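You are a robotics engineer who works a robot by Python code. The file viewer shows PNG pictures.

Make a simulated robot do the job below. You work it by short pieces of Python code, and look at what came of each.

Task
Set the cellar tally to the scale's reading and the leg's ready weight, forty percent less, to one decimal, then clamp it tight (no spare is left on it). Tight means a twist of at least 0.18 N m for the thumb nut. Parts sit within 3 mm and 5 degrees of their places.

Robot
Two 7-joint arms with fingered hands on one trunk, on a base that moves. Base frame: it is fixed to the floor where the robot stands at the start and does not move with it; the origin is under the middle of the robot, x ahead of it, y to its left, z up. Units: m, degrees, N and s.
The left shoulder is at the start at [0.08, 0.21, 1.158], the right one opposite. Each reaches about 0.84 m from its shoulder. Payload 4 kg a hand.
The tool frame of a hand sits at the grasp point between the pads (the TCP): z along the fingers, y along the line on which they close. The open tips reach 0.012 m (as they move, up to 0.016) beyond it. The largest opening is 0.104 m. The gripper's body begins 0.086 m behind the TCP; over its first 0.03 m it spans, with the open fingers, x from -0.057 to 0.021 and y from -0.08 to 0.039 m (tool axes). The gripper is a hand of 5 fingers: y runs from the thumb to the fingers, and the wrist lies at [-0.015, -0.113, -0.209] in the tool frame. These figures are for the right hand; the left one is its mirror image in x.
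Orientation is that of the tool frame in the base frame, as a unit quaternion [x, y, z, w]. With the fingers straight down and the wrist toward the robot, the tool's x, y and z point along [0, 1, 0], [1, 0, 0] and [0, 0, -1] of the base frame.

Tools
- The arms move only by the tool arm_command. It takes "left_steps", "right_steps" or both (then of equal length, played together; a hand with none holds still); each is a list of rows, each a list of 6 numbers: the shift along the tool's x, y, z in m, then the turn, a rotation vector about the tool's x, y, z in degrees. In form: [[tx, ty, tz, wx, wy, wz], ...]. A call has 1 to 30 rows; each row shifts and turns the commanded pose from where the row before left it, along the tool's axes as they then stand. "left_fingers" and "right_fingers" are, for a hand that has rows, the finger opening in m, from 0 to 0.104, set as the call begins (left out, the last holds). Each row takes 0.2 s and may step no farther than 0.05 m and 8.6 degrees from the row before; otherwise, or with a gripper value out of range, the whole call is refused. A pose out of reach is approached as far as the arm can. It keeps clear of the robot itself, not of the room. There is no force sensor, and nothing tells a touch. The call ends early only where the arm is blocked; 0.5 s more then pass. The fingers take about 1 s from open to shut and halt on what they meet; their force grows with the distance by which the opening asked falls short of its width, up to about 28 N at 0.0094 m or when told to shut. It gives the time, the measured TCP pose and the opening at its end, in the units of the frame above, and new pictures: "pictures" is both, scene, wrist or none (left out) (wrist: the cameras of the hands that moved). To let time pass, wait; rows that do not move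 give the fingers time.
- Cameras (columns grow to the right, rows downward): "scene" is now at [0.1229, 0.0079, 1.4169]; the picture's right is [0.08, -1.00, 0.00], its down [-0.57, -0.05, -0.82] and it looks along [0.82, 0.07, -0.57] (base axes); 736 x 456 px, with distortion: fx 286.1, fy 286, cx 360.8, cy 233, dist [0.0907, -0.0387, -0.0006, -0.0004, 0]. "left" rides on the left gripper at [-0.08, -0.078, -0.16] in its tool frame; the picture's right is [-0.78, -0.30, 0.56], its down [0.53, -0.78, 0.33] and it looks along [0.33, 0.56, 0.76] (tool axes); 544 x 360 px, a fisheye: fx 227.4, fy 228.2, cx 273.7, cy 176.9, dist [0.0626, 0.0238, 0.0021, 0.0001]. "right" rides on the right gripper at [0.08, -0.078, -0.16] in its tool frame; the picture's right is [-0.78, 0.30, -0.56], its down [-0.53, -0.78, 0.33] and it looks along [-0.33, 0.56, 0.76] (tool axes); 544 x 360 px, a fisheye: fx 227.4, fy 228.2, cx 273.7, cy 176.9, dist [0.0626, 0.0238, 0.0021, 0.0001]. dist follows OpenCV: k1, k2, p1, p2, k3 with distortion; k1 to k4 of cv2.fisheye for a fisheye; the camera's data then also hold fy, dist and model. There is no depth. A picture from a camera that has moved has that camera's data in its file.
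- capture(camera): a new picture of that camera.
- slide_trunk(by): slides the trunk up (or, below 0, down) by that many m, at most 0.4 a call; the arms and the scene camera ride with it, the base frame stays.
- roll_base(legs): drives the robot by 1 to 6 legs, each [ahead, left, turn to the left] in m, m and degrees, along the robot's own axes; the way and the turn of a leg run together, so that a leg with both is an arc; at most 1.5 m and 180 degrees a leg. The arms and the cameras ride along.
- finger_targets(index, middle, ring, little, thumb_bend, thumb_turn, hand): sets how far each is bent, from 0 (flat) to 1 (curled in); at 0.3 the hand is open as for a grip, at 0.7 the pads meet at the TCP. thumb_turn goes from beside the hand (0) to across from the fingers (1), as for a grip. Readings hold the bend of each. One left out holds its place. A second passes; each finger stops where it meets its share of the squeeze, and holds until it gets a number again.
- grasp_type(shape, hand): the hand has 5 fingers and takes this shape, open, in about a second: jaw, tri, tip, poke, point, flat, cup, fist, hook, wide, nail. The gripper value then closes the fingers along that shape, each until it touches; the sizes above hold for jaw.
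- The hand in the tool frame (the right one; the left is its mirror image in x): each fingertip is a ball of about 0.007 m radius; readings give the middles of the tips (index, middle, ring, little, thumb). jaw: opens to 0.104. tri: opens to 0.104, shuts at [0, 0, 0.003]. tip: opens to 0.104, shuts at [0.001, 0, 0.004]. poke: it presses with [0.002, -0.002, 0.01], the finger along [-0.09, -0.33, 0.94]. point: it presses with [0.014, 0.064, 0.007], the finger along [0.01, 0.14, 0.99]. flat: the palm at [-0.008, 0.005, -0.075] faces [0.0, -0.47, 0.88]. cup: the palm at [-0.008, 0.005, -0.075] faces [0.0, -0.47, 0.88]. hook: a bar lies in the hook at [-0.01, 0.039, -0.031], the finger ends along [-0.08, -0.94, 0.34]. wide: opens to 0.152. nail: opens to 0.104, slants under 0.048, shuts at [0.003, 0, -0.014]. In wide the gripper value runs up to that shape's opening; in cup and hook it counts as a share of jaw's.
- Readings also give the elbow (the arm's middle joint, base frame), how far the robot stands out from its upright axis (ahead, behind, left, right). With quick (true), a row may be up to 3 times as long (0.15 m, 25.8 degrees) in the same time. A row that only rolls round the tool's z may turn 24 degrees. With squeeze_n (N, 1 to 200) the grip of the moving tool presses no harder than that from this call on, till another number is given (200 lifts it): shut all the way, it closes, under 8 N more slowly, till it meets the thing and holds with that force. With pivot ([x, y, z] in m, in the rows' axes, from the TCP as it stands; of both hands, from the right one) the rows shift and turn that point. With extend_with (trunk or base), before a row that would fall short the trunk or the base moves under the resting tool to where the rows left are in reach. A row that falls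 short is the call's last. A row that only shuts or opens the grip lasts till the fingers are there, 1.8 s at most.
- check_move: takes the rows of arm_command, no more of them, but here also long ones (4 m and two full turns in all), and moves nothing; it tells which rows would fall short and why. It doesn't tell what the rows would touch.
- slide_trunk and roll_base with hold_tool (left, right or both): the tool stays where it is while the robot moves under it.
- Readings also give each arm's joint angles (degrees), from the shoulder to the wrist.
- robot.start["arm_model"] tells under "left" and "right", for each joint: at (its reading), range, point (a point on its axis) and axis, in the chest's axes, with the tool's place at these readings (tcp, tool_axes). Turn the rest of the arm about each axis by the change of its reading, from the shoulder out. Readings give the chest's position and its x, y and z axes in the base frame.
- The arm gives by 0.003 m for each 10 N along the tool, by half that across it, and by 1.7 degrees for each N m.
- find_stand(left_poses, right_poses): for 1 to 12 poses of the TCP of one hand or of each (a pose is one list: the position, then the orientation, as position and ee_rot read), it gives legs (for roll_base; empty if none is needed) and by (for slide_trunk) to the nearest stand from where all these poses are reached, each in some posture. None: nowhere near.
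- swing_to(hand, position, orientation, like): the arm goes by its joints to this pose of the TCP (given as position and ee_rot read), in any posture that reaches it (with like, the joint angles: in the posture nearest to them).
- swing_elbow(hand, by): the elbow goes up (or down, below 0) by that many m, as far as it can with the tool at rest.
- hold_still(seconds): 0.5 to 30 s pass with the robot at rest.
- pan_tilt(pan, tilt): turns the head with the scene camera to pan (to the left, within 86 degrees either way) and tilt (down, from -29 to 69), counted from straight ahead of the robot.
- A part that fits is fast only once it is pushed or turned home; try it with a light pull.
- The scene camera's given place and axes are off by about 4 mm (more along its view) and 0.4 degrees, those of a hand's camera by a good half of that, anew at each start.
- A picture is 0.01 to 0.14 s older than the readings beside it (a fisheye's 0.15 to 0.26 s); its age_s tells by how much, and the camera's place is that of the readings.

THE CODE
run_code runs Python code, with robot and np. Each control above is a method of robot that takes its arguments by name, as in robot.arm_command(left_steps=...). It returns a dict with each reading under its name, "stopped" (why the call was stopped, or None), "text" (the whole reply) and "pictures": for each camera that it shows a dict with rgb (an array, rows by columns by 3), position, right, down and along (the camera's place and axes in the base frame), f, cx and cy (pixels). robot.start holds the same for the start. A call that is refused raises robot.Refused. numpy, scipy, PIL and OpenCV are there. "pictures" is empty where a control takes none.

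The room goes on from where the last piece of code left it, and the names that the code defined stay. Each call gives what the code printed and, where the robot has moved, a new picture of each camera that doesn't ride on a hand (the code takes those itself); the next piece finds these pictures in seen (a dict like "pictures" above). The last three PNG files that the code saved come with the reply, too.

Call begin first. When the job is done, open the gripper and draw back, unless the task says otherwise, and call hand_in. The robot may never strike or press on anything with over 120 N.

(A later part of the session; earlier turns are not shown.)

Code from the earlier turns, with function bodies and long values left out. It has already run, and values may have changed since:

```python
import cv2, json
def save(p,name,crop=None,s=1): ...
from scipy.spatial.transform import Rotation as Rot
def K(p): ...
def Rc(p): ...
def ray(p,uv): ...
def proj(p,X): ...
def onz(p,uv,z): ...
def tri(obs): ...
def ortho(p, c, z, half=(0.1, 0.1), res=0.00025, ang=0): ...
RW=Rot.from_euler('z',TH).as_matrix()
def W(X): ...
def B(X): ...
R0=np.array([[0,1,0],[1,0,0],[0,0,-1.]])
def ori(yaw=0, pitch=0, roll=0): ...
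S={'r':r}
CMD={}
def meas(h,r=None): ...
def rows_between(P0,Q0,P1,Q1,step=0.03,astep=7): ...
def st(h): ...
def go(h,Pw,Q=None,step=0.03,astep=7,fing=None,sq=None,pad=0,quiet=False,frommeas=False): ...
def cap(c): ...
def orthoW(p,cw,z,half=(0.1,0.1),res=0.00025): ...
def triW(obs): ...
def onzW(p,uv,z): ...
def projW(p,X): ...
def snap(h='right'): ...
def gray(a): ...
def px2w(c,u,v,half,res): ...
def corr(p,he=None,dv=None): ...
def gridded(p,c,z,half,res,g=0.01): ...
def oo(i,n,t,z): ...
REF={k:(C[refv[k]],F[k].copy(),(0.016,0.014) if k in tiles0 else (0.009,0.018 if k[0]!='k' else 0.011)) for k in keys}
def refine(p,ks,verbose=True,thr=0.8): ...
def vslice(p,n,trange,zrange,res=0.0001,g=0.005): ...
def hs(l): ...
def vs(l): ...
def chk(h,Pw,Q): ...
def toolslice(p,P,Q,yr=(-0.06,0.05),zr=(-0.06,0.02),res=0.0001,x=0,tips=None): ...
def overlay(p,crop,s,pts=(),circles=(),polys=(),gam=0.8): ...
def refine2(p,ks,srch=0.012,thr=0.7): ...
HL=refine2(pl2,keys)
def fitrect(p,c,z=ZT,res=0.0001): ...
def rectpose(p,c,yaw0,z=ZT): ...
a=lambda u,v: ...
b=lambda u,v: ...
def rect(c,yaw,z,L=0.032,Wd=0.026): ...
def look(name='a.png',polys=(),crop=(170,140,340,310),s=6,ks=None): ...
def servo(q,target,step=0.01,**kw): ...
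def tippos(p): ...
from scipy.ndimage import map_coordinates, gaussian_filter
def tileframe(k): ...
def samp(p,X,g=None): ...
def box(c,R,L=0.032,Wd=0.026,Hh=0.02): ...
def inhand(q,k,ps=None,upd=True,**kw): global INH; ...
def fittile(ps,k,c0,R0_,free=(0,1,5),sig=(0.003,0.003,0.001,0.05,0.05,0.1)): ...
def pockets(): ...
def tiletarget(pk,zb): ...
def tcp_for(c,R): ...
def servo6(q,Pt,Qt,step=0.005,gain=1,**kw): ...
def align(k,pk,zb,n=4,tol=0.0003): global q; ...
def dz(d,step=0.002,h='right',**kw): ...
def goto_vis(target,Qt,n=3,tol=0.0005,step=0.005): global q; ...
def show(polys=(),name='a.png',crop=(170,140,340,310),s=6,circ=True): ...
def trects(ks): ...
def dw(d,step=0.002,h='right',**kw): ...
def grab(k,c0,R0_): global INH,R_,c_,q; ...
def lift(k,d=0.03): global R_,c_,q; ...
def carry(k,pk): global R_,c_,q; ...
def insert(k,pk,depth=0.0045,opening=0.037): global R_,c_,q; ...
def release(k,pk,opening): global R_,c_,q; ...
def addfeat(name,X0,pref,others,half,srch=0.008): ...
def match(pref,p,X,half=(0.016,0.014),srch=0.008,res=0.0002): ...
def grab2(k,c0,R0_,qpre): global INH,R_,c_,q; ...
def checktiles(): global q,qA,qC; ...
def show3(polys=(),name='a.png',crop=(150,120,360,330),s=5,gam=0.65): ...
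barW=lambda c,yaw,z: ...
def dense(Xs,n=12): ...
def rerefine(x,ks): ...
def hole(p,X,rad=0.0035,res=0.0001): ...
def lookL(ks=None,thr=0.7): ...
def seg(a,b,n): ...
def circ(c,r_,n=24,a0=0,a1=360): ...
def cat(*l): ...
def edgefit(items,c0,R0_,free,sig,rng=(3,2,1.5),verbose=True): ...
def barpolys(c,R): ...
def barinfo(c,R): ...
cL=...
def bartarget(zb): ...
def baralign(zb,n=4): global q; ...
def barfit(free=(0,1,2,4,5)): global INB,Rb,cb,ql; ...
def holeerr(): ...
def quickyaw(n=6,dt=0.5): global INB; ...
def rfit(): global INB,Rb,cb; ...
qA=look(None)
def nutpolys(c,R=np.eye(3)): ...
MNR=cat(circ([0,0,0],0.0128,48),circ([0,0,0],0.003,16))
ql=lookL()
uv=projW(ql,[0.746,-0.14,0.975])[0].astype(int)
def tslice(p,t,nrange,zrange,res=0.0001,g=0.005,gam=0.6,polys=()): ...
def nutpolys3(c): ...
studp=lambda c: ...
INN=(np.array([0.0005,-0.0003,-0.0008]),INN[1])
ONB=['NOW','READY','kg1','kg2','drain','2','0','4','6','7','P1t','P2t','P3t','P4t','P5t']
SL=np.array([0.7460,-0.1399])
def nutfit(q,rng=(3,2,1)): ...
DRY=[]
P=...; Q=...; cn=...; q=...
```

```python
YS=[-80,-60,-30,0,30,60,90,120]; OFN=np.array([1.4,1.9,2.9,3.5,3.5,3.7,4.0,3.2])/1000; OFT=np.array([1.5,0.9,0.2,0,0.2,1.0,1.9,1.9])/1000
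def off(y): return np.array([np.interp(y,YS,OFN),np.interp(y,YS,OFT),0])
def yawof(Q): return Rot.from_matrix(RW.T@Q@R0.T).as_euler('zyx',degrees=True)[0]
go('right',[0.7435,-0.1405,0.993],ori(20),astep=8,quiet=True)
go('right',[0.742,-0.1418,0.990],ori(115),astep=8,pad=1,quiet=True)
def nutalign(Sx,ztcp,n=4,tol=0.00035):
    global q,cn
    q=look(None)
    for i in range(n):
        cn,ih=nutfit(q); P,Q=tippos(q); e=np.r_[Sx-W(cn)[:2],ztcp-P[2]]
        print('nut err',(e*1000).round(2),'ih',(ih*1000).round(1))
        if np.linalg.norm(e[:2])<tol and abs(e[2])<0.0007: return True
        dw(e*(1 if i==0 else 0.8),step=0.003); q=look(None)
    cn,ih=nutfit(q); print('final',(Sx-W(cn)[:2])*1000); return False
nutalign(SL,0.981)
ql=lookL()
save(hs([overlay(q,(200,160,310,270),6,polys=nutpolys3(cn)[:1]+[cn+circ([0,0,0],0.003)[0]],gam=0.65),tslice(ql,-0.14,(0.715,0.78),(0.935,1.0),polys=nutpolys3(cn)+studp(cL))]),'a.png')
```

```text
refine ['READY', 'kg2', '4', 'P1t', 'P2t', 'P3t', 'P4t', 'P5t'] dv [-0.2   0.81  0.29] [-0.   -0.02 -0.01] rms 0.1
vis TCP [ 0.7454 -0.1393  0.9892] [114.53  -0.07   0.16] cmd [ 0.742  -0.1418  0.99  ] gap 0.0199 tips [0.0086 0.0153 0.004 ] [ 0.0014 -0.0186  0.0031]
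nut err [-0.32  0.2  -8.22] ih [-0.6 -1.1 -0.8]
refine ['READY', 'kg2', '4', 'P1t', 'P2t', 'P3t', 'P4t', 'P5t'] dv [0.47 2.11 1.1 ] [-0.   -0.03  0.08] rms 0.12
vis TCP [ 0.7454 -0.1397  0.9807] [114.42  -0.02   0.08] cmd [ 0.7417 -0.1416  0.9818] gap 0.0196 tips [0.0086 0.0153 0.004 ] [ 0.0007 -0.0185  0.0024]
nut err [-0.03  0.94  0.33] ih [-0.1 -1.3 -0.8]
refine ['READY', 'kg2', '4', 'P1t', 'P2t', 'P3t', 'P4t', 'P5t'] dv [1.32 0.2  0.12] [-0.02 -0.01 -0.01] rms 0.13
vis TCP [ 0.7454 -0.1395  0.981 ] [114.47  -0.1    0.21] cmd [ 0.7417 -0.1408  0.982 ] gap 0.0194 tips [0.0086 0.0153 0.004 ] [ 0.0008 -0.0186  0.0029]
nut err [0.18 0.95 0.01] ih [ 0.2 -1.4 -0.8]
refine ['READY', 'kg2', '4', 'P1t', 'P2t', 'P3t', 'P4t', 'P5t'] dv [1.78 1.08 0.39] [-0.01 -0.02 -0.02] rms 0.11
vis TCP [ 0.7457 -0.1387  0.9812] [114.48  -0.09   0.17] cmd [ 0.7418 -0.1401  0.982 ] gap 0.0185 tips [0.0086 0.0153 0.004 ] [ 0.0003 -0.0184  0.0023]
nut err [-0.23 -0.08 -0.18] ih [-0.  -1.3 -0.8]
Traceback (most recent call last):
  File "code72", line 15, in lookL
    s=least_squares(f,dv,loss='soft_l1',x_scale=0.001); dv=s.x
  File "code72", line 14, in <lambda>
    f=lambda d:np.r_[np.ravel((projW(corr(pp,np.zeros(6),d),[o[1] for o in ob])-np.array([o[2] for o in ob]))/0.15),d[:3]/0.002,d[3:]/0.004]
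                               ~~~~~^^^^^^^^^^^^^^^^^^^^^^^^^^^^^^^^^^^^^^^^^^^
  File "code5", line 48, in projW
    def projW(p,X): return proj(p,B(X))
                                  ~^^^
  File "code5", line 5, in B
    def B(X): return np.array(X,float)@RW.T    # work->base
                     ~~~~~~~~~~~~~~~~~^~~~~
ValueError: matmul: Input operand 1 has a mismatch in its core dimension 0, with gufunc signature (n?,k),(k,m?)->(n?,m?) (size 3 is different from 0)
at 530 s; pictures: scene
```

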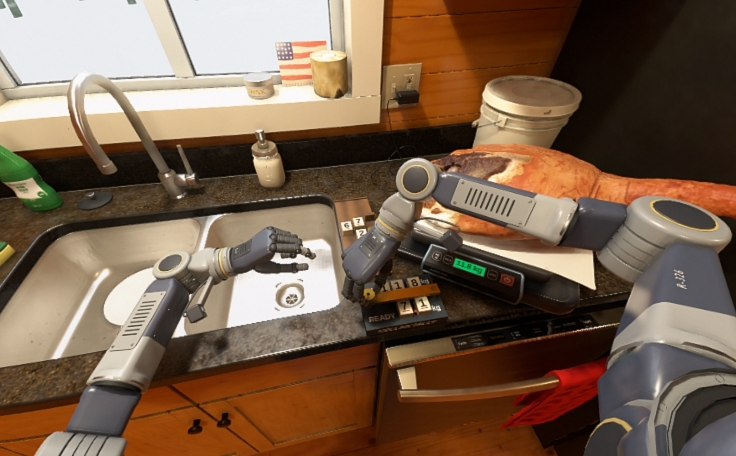

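```python
DVL=np.r_[B([-0.0011,0.001,-0.0015]),0,0,0]
def lookL0():
    p=snap('left'); pp=corr(p,HL); pp['P'],pp['Q']=p['P'],p['Q']; return corr(pp,np.zeros(6),DVL)
ql=lookL0()
def nutshow(c=cL,name='a.png',t=-0.14):
    save(hs([overlay(q,(200,160,310,270),6,polys=nutpolys3(cn)[:1]+[cn+circ([0,0,0],0.003)[0]],gam=0.65),tslice(ql,t,(0.715,0.78),(0.935,1.0),polys=nutpolys3(cn)+studp(c))]),name)
nutshow()
```

```text
at 531 s; pictures: scene, a.png
```

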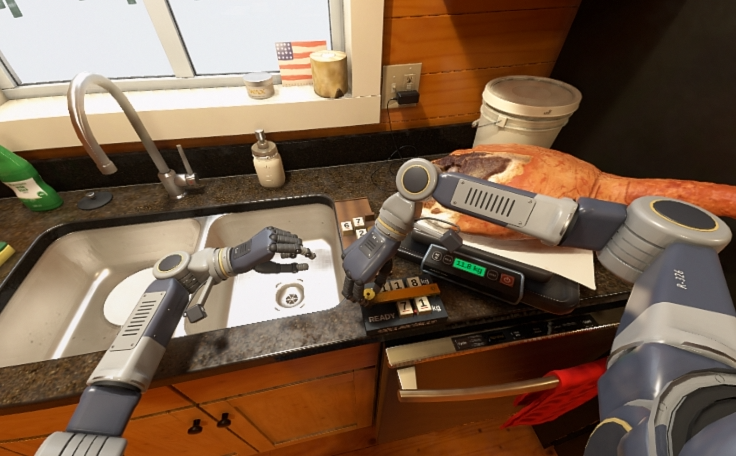

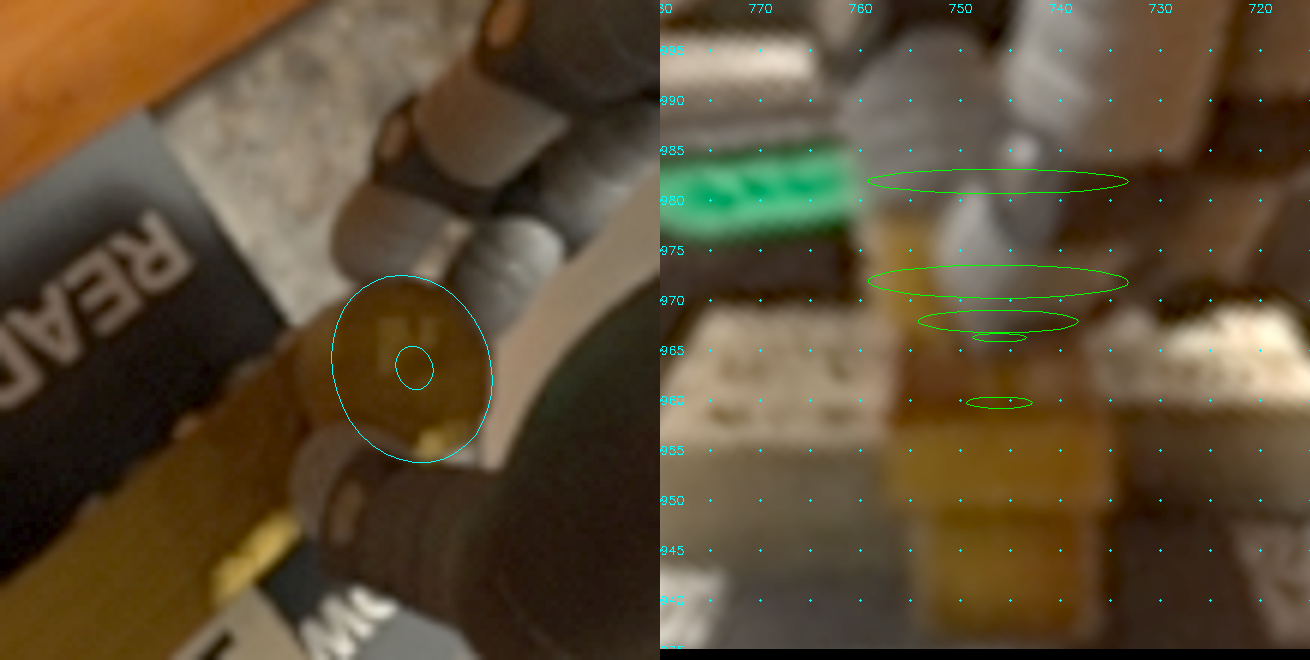

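```python
dz(0.007,step=0.003)
go('right',np.r_[SL,0.989]-off(0),ori(0),astep=6,pad=1,quiet=True)
q=look(None); cn,ih=nutfit(q); print(W(cn),ih,q['tips'])
ql=lookL0(); nutshow()
```

```text
refine ['READY', 'drain', '2', '0', '4', '6', '7', 'P5t'] dv [ 0.52 -0.96  0.03] [ 0.05  0.01 -0.03] rms 0.07
vis TCP [ 0.7447 -0.1402  0.9884] [-0.19  0.   -0.02] cmd [ 0.7425 -0.1399  0.989 ] gap 0.0188 tips [0.0086 0.0153 0.004 ] [-0.0001 -0.0191  0.003 ]
[ 0.7429 -0.1392  0.9892] [ 0.001  -0.0018 -0.0008] [[ 0.0086  0.0153  0.004 ]
 [-0.009   0.0158  0.0042]
 [-0.0247 -0.0057 -0.063 ]
 [-0.0373 -0.0071 -0.0678]
 [-0.0001 -0.0191  0.003 ]]
at 538 s; pictures: scene, a.png
```

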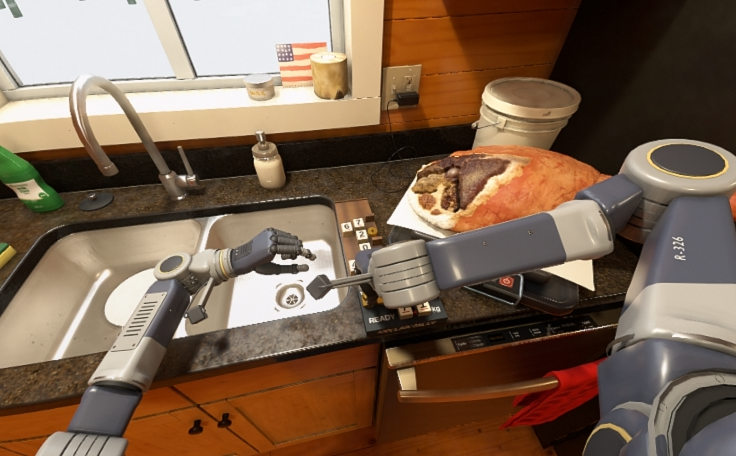

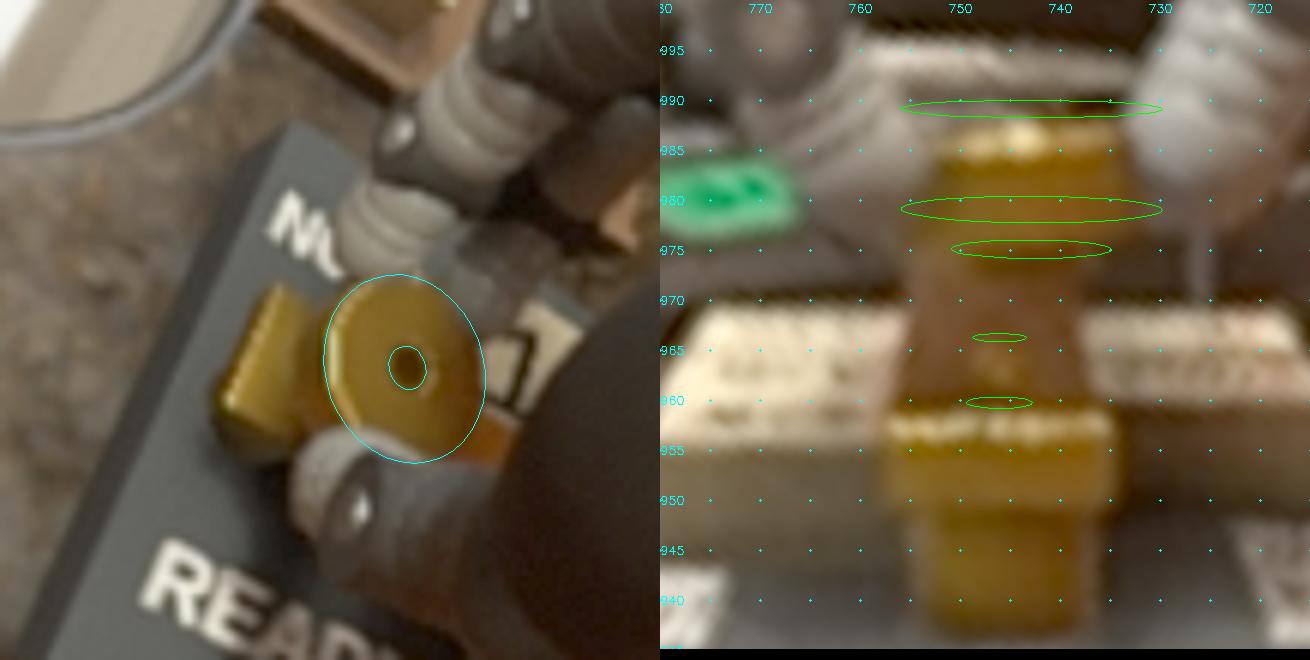

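```python
dw([0.003,-0.027,-0.002],step=0.014)
dz(-0.0115,step=0.004)
go('right',None,fing=0.032,pad=3,quiet=True)
q=look(None); P,Q=tippos(q)
cn,_=edgefit([(q,MNR)],np.r_[P[:2],0.973],np.eye(3),(0,1),(.003,)*3+(1,)*3,rng=(4,3,2,1)); print(W(cn),q['tips'])
ql=lookL0(); nutshow(t=-0.167)
```

```text
refine ['NOW', 'READY', 'drain', '2', '0', '4', '6', '7', 'P5t'] dv [-0.4  -0.08  0.96] [ 0.02 -0.04 -0.07] rms 0.05
vis TCP [ 0.7479 -0.1671  0.9745] [-0.18  0.01  0.05] cmd [ 0.7455 -0.1669  0.9755] gap 0.0305 tips [0.0092 0.0227 0.0041] [ 0.0005 -0.0236  0.0031]
edgefit n [48] med px 0.46 d [-0.73 -0.29  0.  ] [0. 0. 0.]
[ 0.7471 -0.1673  0.973 ] [[ 0.0092  0.0227  0.0041]
 [-0.0084  0.0233  0.004 ]
 [-0.025  -0.0066 -0.0552]
 [-0.0357 -0.0091 -0.0628]
 [ 0.0005 -0.0236  0.0031]]
at 543 s; pictures: scene, a.png
```

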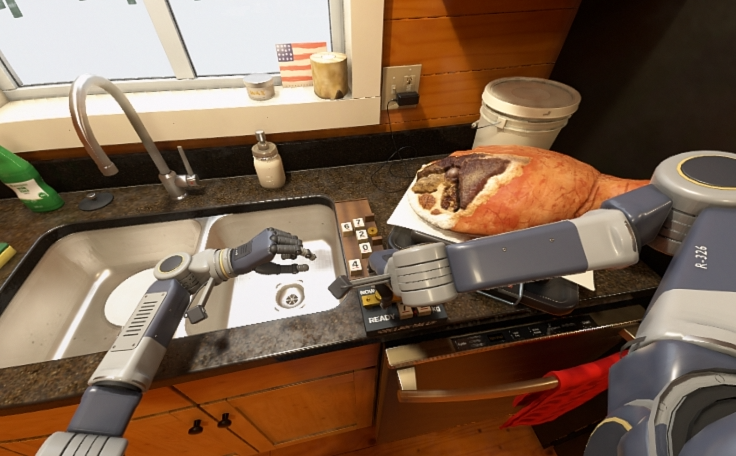

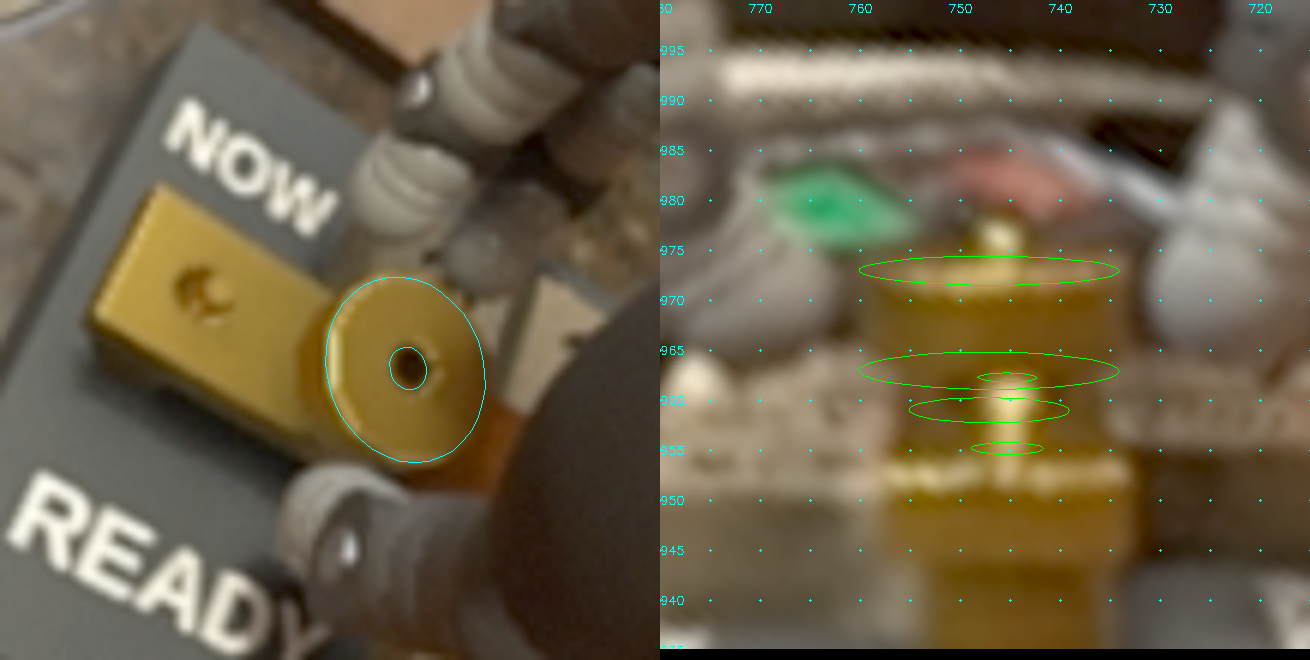

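```python
def nutgrab(c,ztop,depth=0.002,yaw=0,sq=7):
    global q,INN,cn
    a=np.radians(yaw); ey=np.array([np.cos(a),np.sin(a)])
    goto_vis(np.r_[c[:2]+0.0004*ey,ztop-depth],ori(yaw),tol=0.0006,n=3)
    go('right',None,fing=0.0,sq=sq,pad=1,quiet=True)
    p=snap(); q=dict(q); q['rgb']=p['rgb']; q['tips']=p['tips']; P,Q=tippos(q)
    cn,_=edgefit([(q,MNR)],np.r_[P[:2],ztop],np.eye(3),(0,1),(.003,)*3+(1,)*3,rng=(3,2,1),verbose=False)
    INN=(Q.T@(cn-P),Q.T@RW); print('grab',W(cn),INN[0],S['r']['right_finger_gap'])
nutgrab(W(cn),0.973)
dz(0.011,step=0.004)
dw(np.r_[SL-W(cn)[:2],0],step=0.012)
nutalign(SL,0.9665+0.002+0.013+INN[0][2],n=3)
ql=lookL0(); nutshow()
```

```text
refine ['NOW', 'READY', 'drain', '2', '0', '4', '6', '7', 'P5t'] dv [-0.51 -0.47 -0.25] [0.03 0.11 0.04] rms 0.06
vis TCP [ 0.7481 -0.167   0.971 ] [-0.2  -0.05 -0.01] cmd [ 0.7452 -0.1672  0.972 ] gap 0.0305 tips [0.0092 0.0227 0.0041] [ 0.0005 -0.0236  0.0031]
grab [ 0.75   -0.1675  0.973 ] [-0.0006  0.0019 -0.002 ] 0.0171
refine ['READY', 'drain', '2', '0', '4', '6', '7', 'P5t'] dv [ 0.72 -1.32  0.19] [ 0.01 -0.01 -0.06] rms 0.04
vis TCP [ 0.7438 -0.1391  0.9817] [-0.19  0.    0.05] cmd [ 0.7412 -0.1395  0.983 ] gap 0.0181 tips [0.0092 0.0153 0.0042] [-0.0005 -0.0171  0.0028]
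nut err [ 0.51  0.25 -2.19] ih [-1.   1.7 -2. ]
refine ['READY', 'drain', '2', '0', '4', '6', '7', 'P5t'] dv [-0.16 -0.02  0.14] [ 0.04  0.02 -0.04] rms 0.07
vis TCP [ 0.744  -0.1392  0.9789] [-0.15 -0.05 -0.01] cmd [ 0.7417 -0.1393  0.9808] gap 0.0187 tips [0.0092 0.0153 0.0042] [-0.0014 -0.0173  0.0029]
nut err [-0.04  0.74  0.64] ih [-1.5  2.  -2. ]
refine ['READY', 'drain', '2', '0', '4', '6', '7', 'P5t'] dv [-0.14 -0.03  0.19] [ 0.04  0.02 -0.03] rms 0.06
vis TCP [ 0.7442 -0.139   0.9793] [-0.15 -0.06 -0.01] cmd [ 0.7417 -0.1387  0.9813] gap 0.0188 tips [0.0092 0.0153 0.0042] [-0.0014 -0.0173  0.0029]
nut err [-0.03  0.62  0.28] ih [-1.5  1.8 -2. ]
refine ['READY', 'drain', '2', '0', '4', '6', '7', 'P5t'] dv [ 0.34 -0.8   0.62] [ 0.02  0.02 -0.01] rms 0.06
vis TCP [ 0.7445 -0.1386  0.9801] [-0.19 -0.03  0.02] cmd [ 0.7417 -0.1382  0.9815] gap 0.0188 tips [0.0092 0.0153 0.0042] [-0.0014 -0.0173  0.0029]
final [-0.3175  0.1712]
at 552 s; pictures: scene, a.png
```

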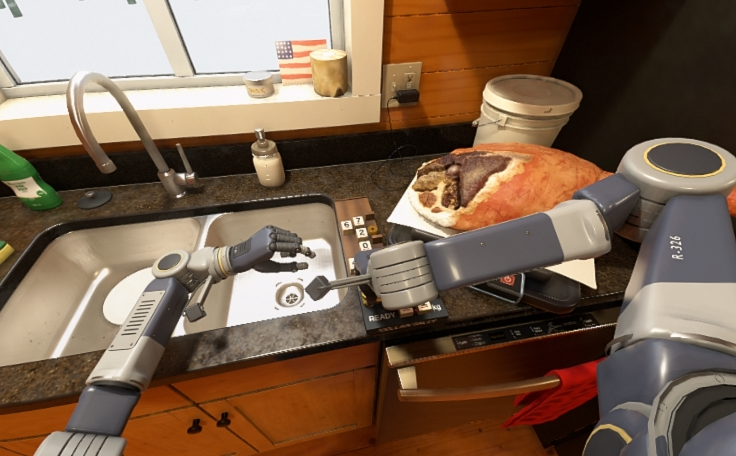

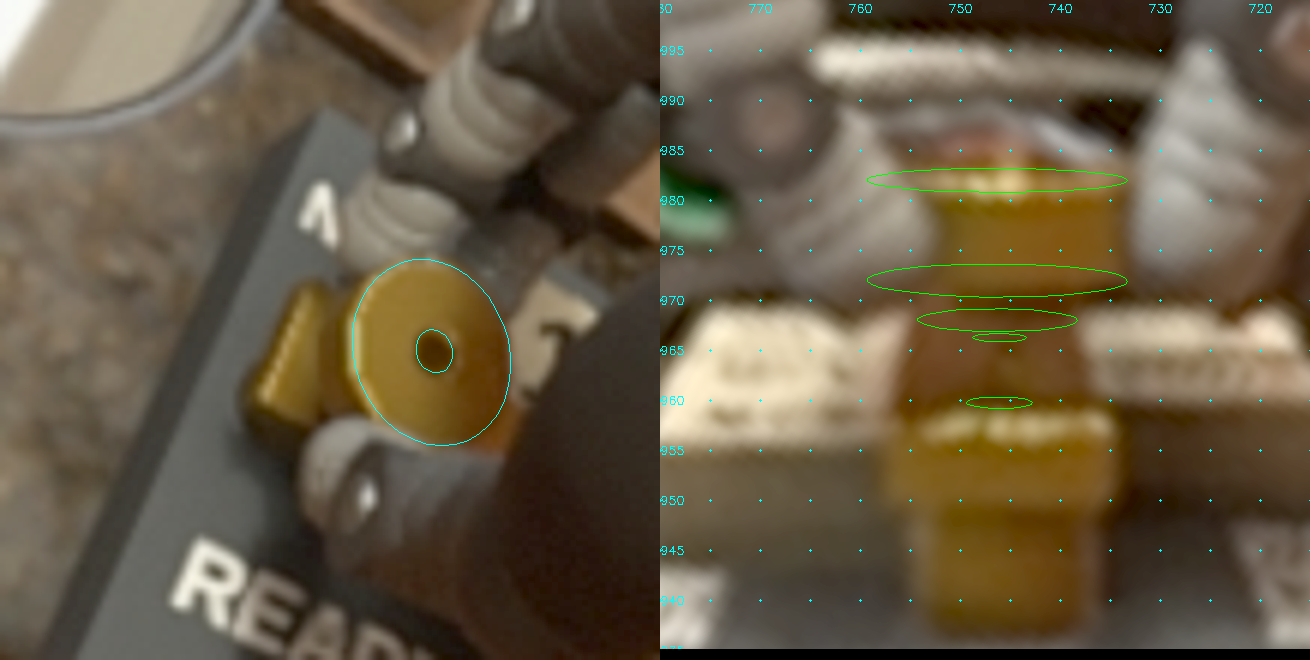

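```python
INN=(np.array([-0.001,0.0013,-0.003]),INN[1])
ims=[]
def side(t=-0.14,polys=()): return tslice(lookL0(),t,(0.722,0.77),(0.945,0.995),res=0.000125,polys=polys)
ims.append(side())
for d in (-0.003,-0.0015,-0.0015):
    dz(d,step=0.001); q=look(None); cn,ih=nutfit(q); print(W(cn),ih*1000); ims.append(side())
save(hs(ims),'a.png')
```

```text
refine ['READY', 'drain', '2', '0', '4', '6', '7', 'P5t'] dv [-0.42  0.35 -0.11] [0.07 0.05 0.  ] rms 0.08
vis TCP [ 0.7438 -0.138   0.9776] [-0.19 -0.03 -0.04] cmd [ 0.7417 -0.1382  0.9785] gap 0.0188 tips [0.0092 0.0153 0.0042] [-0.0014 -0.0173  0.0029]
[ 0.745  -0.1389  0.9806] [-0.8775  1.2139 -3.0001]
refine ['READY', '2', '0', '4', '6', '7', 'P5t'] dv [ 0.52 -0.34  0.33] [-0.02  0.02  0.  ] rms 0.05
vis TCP [ 0.7444 -0.1385  0.976 ] [-0.21 -0.03 -0.  ] cmd [ 0.7417 -0.1382  0.977 ] gap 0.0189 tips [0.0092 0.0153 0.0042] [-0.0003 -0.0172  0.0032]
[ 0.7457 -0.14    0.979 ] [-1.5577  1.301  -3.    ]
refine ['READY', 'drain', '2', '0', '4', '6', '7', 'P5t'] dv [ 0.84 -0.61  0.7 ] [ 0.09  0.   -0.05] rms 0.08
vis TCP [ 0.7448 -0.1384  0.9749] [-0.21  0.02  0.  ] cmd [ 0.7417 -0.1382  0.9755] gap 0.0188 tips [0.009  0.0146 0.0045] [-0.0003 -0.0172  0.0032]
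[ 0.7459 -0.1397  0.9779] [-1.3456  1.0642 -2.9999]
at 558 s; pictures: scene, a.png
```

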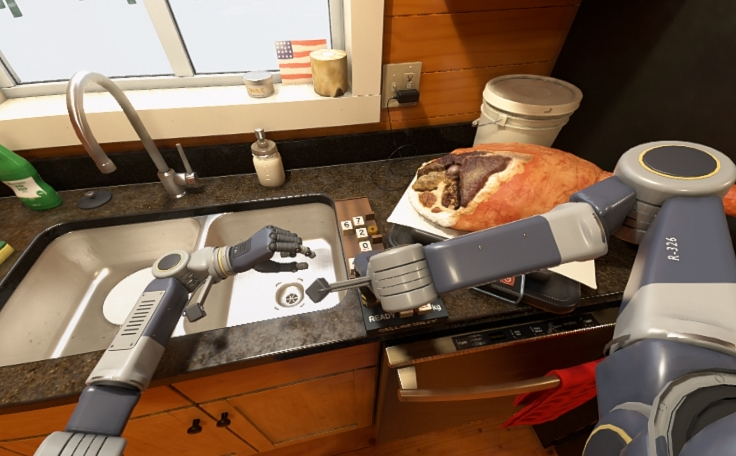

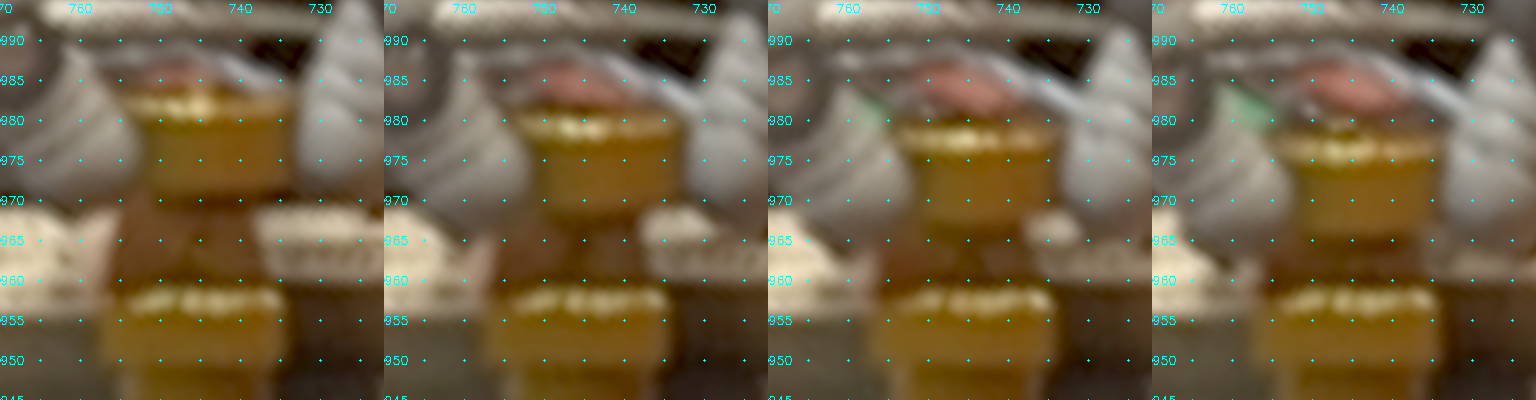

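```python
ims=ims[-1:]
def edgez(p,t=-0.14,n0=0.7455):
    zs=np.arange(0.964,0.99,0.0001); g=gray(p['rgb']); prof=[]
    X=np.array([[n,t,z] for z in zs for n in n0+np.arange(-0.004,0.0041,0.001)]); m=projW(p,X)
    v=map_coordinates(g,[m[:,1],m[:,0]],order=3).reshape(len(zs),-1).mean(1); return zs[v.argmax()].round(4)
for d in (-0.0012,-0.0012):
    dz(d,step=0.001); q=look(None); cn,ih=nutfit(q); ql=lookL0(); print(W(cn),ih*1000,edgez(ql)); ims.append(tslice(ql,-0.14,(0.722,0.77),(0.945,0.995),res=0.000125))
save(hs(ims),'a.png')
```

```text
refine ['READY', 'drain', '2', '0', '4', '6', '7', 'P5t'] dv [-0.22 -0.02 -0.  ] [ 0.04  0.01 -0.07] rms 0.08
vis TCP [ 0.7449 -0.1383  0.974 ] [-0.16 -0.07  0.02] cmd [ 0.7417 -0.1382  0.9743] gap 0.0187 tips [0.009  0.0146 0.0045] [-0.0003 -0.0172  0.0032]
[ 0.7463 -0.1404  0.977 ] [-2.1082  1.3966 -3.0003] 0.9762
refine ['READY', 'drain', '2', '0', '4', '6', '7', 'P5t'] dv [-0.2   0.01 -0.02] [ 0.04  0.01 -0.07] rms 0.08
vis TCP [ 0.7448 -0.1383  0.9739] [-0.18 -0.15  0.01] cmd [ 0.7417 -0.1382  0.9731] gap 0.0187 tips [0.009  0.0146 0.0045] [-0.0014 -0.0173  0.0034]
[ 0.7466 -0.1406  0.9769] [-2.2835  1.8621 -2.9988] 0.9761
at 562 s; pictures: scene, a.png
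```

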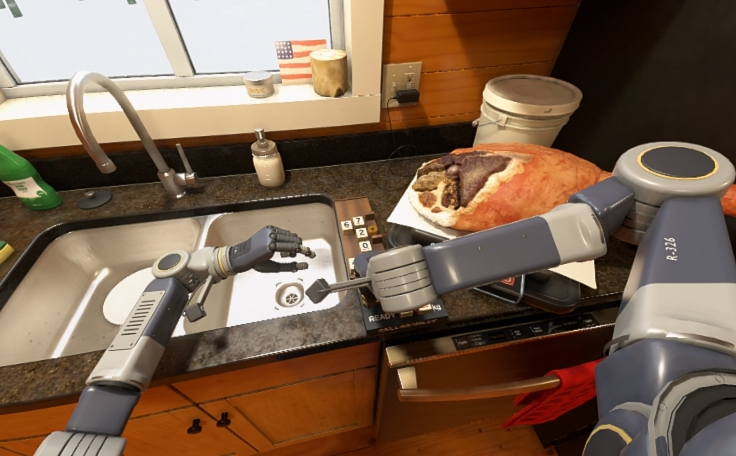

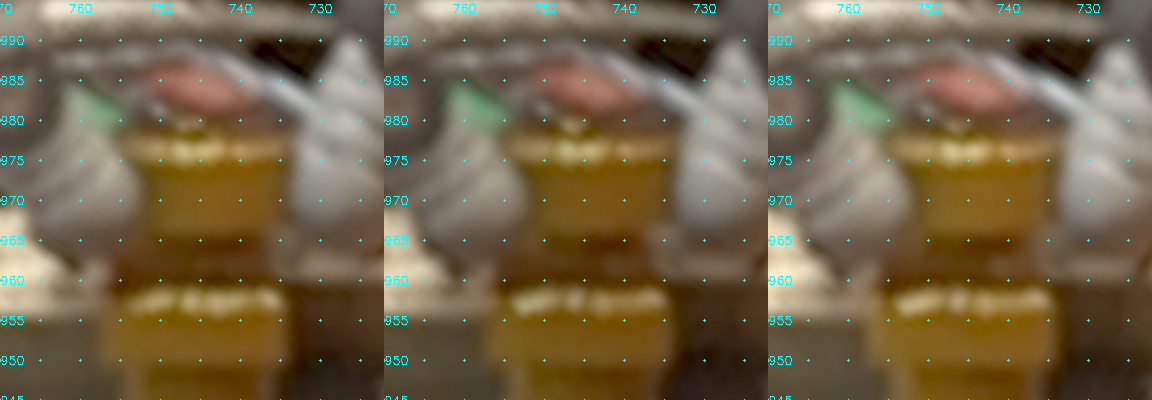

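```python
def turn(y1,dzs=0.0,astep=5,ih=(0,0),offs=None,fing=None,sq=None,pad=1):
    offs=offs or off
    P0,Q0=CMD['right']; y0=yawof(Q0); n=int(np.ceil(abs(y1-y0)/astep)); rows=[]
    ihv=np.array([ih[0],ih[1],0]); ctr=W(P0)+offs(y0)+W(Q0@ihv); Pp,Qp=P0,Q0
    for i in range(1,n+1):
        y=y0+(y1-y0)*i/n; Q=Rot.from_euler('z',y-y0,degrees=True).as_matrix()@Q0
        P=B(ctr-offs(y)-W(Q@ihv)+[0,0,dzs*i/n])
        rows.append([float(a) for a in np.r_[Qp.T@(P-Pp),np.degrees(Rot.from_matrix(Qp.T@Q).as_rotvec())]]); Pp,Qp=P,Q
    rows+=[[0]*6]*pad
    while rows:
        kw={}
        if fing is not None: kw['right_fingers']=fing
        if sq is not None: kw['squeeze_n']=sq
        r=robot.arm_command(right_steps=rows[:30],**kw); S['r']=r; rows=rows[30:]
        if r['stopped']: print('STOPPED',r['stopped']); CMD['right']=meas('right'); st('right'); return False
    CMD['right']=(Pp,Qp); return True
def nutxy(q,ztop,guess):
    c,_=edgefit([(q,MNR)],B(np.r_[guess,ztop]),np.eye(3),(0,1),(.003,)*3+(1,)*3,rng=(3,2,1),verbose=False); return c
dz(0.0005)
ims=[]
for y in (-35,-75):
    turn(y,ih=(-0.0014,0.0011),astep=4); q=look(None); cn=nutxy(q,0.9783,SL); ql=lookL0(); print(W(cn),edgez(ql))
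    ims+=[overlay(q,(200,160,310,270),4,polys=[cn+circ([0,0,0],0.013)[0]],gam=0.65),tslice(ql,-0.14,(0.722,0.77),(0.945,0.995),res=0.00015)]
save(hs(ims),'a.png')
```

```text
refine ['NOW', 'drain', '2', '0', '4', '6', '7'] dv [-1.16 -0.48 -0.43] [0.11 0.09 0.04] rms 0.12
vis TCP [ 0.746  -0.1381  0.9733] [-35.26  -0.34   0.1 ] cmd [ 0.7434 -0.1381  0.9736] gap 0.0192 tips [0.009  0.0146 0.0045] [-0.0009 -0.0159  0.0041]
[ 0.7453 -0.1404  0.9783] 0.9758
refine ['NOW', '2', '0', '4', '6', '7', 'P3t'] dv [-0.88  0.67  0.17] [ 0.02 -0.01  0.05] rms 0.12
vis TCP [ 0.747  -0.1385  0.9737] [-75.12  -0.09  -0.14] cmd [ 0.7458 -0.1395  0.9736] gap 0.0176 tips [0.009  0.0146 0.0045] [ 0.0003 -0.0174  0.0033]
[ 0.7458 -0.1403  0.9783] 0.9892
at 569 s; pictures: scene, a.png
```

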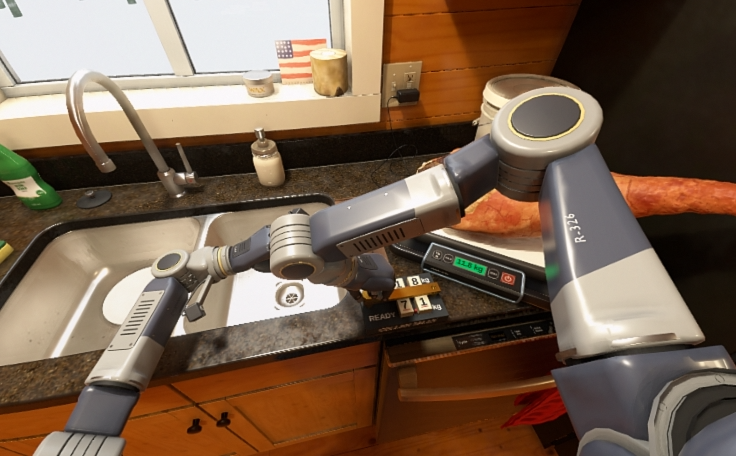

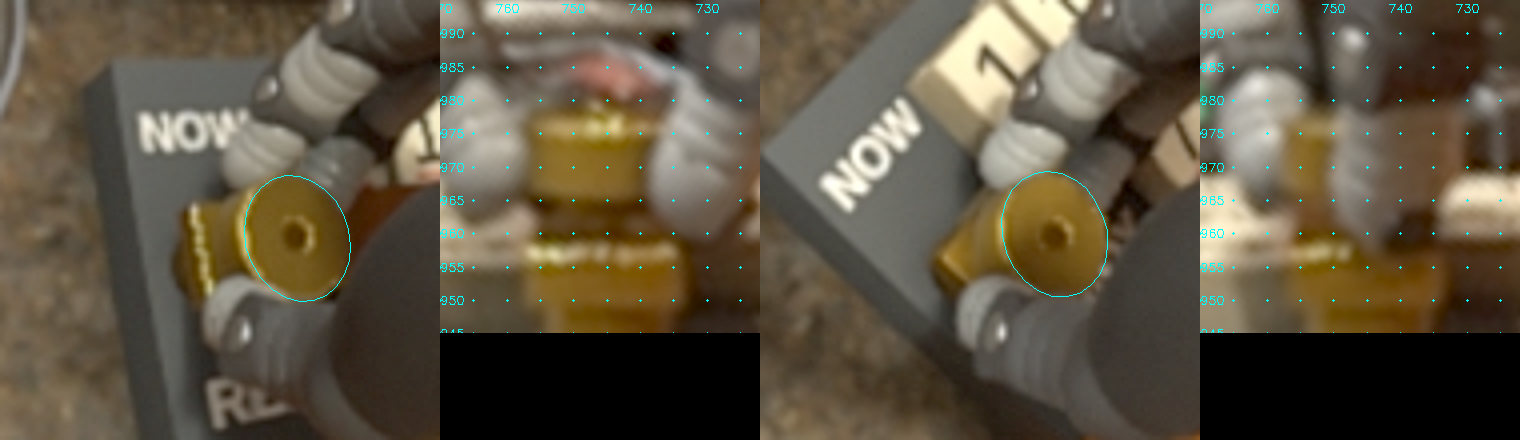

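```python
dz(0.001)
go('right',None,fing=0.033,pad=3,quiet=True)
q=look(None); cn=nutxy(q,0.9783,SL); print(W(cn)); im0=overlay(q,(200,160,310,270),5,polys=[cn+circ([0,0,0],0.013)[0]],gam=0.65)
ok=np.linalg.norm(W(cn)[:2]-SL)<0.0012
if ok:
    P,Q=tippos(q); dw(np.r_[SL-W(P)[:2],0.9775-P[2]])
    turn(0,astep=8); q=look(None); cn=nutxy(q,0.9783,SL); ql=lookL0(); print(W(cn),edgez(ql))
    save(hs([im0,overlay(q,(200,160,310,270),5,polys=[cn+circ([0,0,0],0.013)[0]],gam=0.65),tslice(ql,-0.14,(0.722,0.77),(0.945,0.995),res=0.0001)]),'a.png')
else: save(im0,'a.png')
```

```text
refine ['NOW', '2', '0', '4', '6', '7'] dv [-1.08 -0.38 -0.5 ] [0.   0.02 0.05] rms 0.12
vis TCP [ 0.7471 -0.1378  0.9742] [-75.02  -0.06  -0.05] cmd [ 0.7458 -0.1395  0.9746] gap 0.0321 tips [0.0094 0.0228 0.0042] [-0.0008 -0.0246  0.0023]
[ 0.7453 -0.1404  0.9783]
refine ['drain', '2', '0', '4', '6', '7', 'P5t'] dv [-0.27  0.46  0.34] [ 0.07 -0.01 -0.03] rms 0.06
vis TCP [ 0.7447 -0.14    0.977 ] [-0.19  0.09 -0.04] cmd [ 0.7427 -0.1403  0.9779] gap 0.0321 tips [0.0094 0.0228 0.0042] [-0.0008 -0.0246  0.0023]
[ 0.7454 -0.1396  0.9783] 0.9757
at 576 s; pictures: scene, a.png
```

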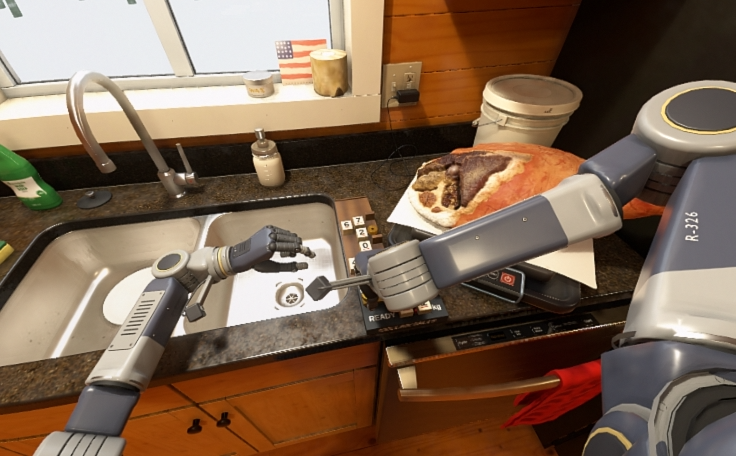

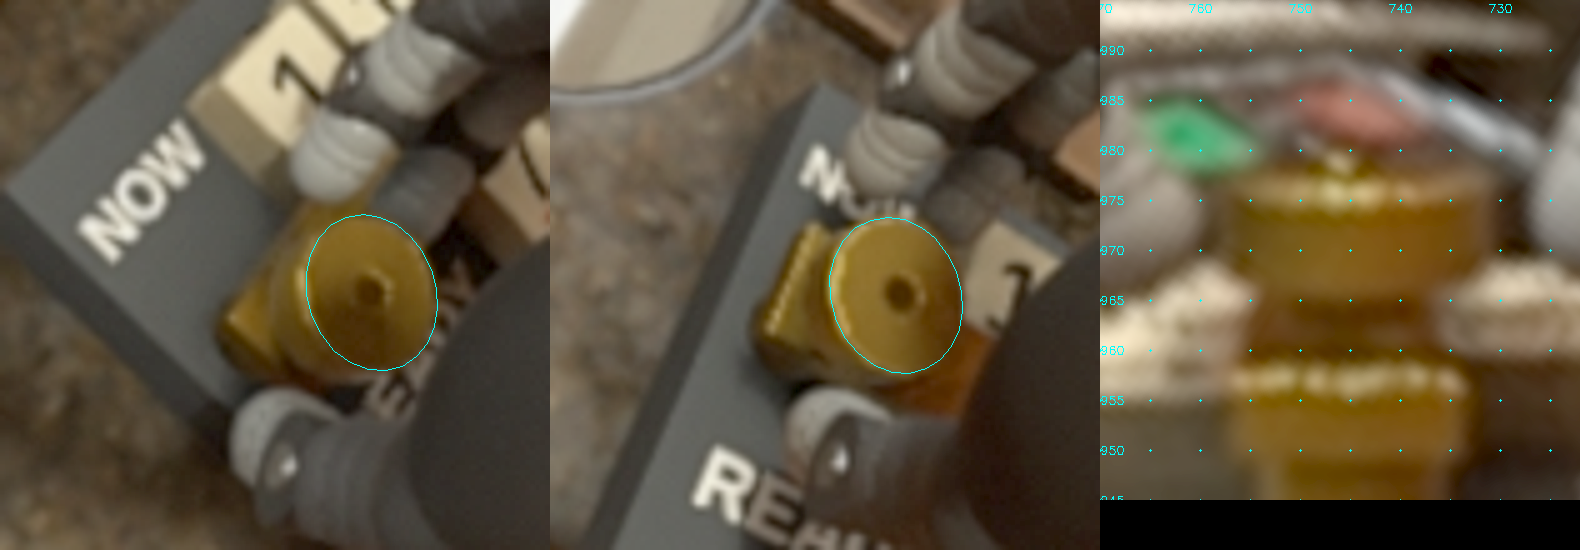

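```python
import inspect
print(YS,OFN,OFT)
q=look(None); ql=lookL0()
cn=nutxy(q,0.978,SL); print(W(cn),edgez(ql))
nutshow()
save(q['rgb'],'b.png'); save(ql['rgb'],'c.png')
print(S['r']['text'])
```

```text
[-80, -60, -30, 0, 30, 60, 90, 120] [0.0014 0.0019 0.0029 0.0035 0.0035 0.0037 0.004  0.0032] [0.0015 0.0009 0.0002 0.     0.0002 0.001  0.0019 0.0019]
refine ['drain', '2', '0', '4', '6', '7', 'P5t'] dv [-0.34 -0.16 -0.23] [ 0.06  0.04 -0.  ] rms 0.06
vis TCP [ 0.7447 -0.1397  0.9775] [-0.29  0.07 -0.09] cmd [ 0.7427 -0.1403  0.9779] gap 0.0321 tips [0.0094 0.0228 0.0042] [-0.0008 -0.0246  0.0023]
[ 0.7455 -0.1399  0.978 ] 0.9757
time: 577.0
left_position: [0.8184, 0.1822, 1.0004]
left_ee_rot: [0.859, 0.11, 0.065, 0.496]
left_finger_gap: 0.0207
left_shape: tip
left_bend: [0.62, 0.93, 0.95, 0.96, 0.62, 1.0]
left_fingertips: [[-0.0004, 0.0173, 0.0047], [0.0093, -0.0043, -0.0459], [0.0247, -0.0067, -0.0551], [0.0361, -0.0076, -0.0623], [-0.0002, -0.0175, 0.003]]
left_joint angles: [31.9, 42.6, -51.6, 60.1, 129.1, -79.0, -91.8]
left_elbow: [0.4677, 0.4055, 0.9914]
right_position: [0.7549, 0.0525, 0.9774]
right_ee_rot: [0.613, 0.79, 0.0, 0.0]
right_finger_gap: 0.0321
right_shape: tri
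right_bend: [0.57, 0.57, 0.95, 0.96, 0.58, 1.0]
right_fingertips: [[0.0094, 0.0228, 0.0042], [-0.0074, 0.0239, 0.0041], [-0.0246, -0.0071, -0.0547], [-0.0369, -0.0077, -0.0618], [-0.0008, -0.0246, 0.0023]]
right_joint angles: [32.0, 106.4, -108.6, 122.5, 54.5, -69.4, 103.0]
right_elbow: [0.721, -0.2563, 1.3124]
trunk travel left (down, up): [-0.597, 0.243]
robot x, y, heading: [0.3191, 0.0375, 14.5]
stands out: [0.579, 0.27, 0.395, 0.45]
chest position: [0.326, 0.0341, 1.2212]
chest axes: [[0.9676, 0.2523, -0.0028], [-0.2523, 0.9676, 0.0], [0.0027, 0.0007, 1.0]]
head pan, tilt: [-12.0, 45.0]
at 577 s; pictures: scene, a.png, b.png, c.png
```

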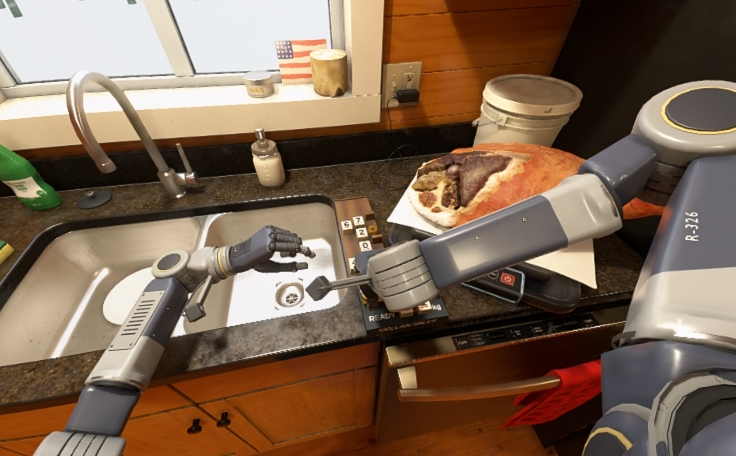

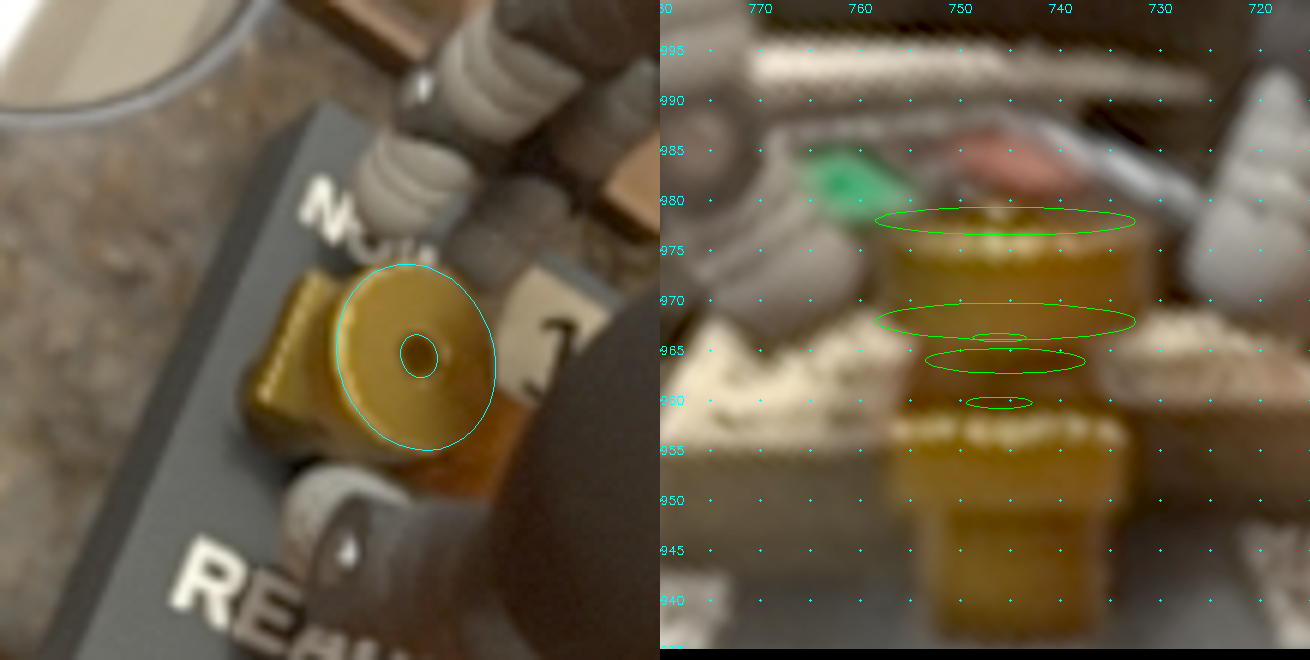

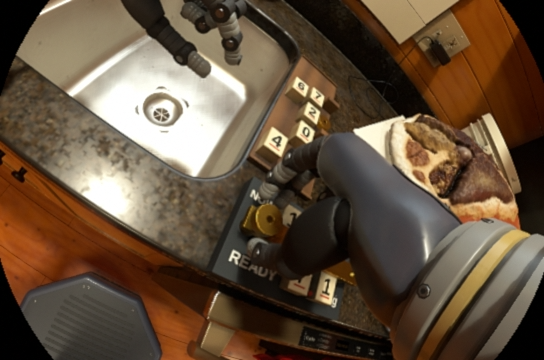

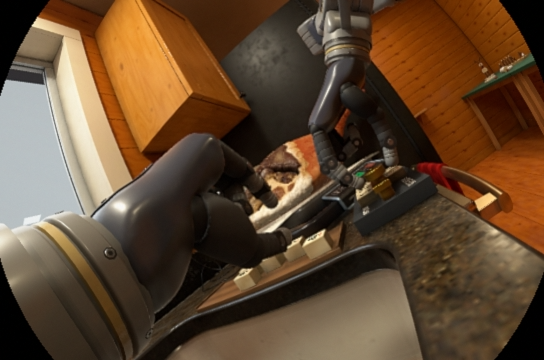

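```python
ok=turn(100,dzs=-0.001,fing=0.038,astep=7)
q=look(None); ql=lookL0()
cn=nutxy(q,0.978,SL); P,Q=tippos(q); print(W(cn),Q.T@(cn-P),edgez(ql))
nutshow()
```

```text
refine ['READY', 'kg2', '2', '0', '7', 'P2t', 'P4t', 'P5t'] dv [0.41 1.28 0.33] [0.01 0.02 0.02] rms 0.18
vis TCP [ 0.7448 -0.1396  0.9763] [99.96 -0.33  0.16] cmd [ 0.7425 -0.1422  0.9769] gap 0.036 tips [0.009  0.0262 0.0042] [-0.0008 -0.0264  0.003 ]
[ 0.7452 -0.14    0.978 ] [-0.0004 -0.0005 -0.0017] 0.9865
at 581 s; pictures: scene, a.png
```

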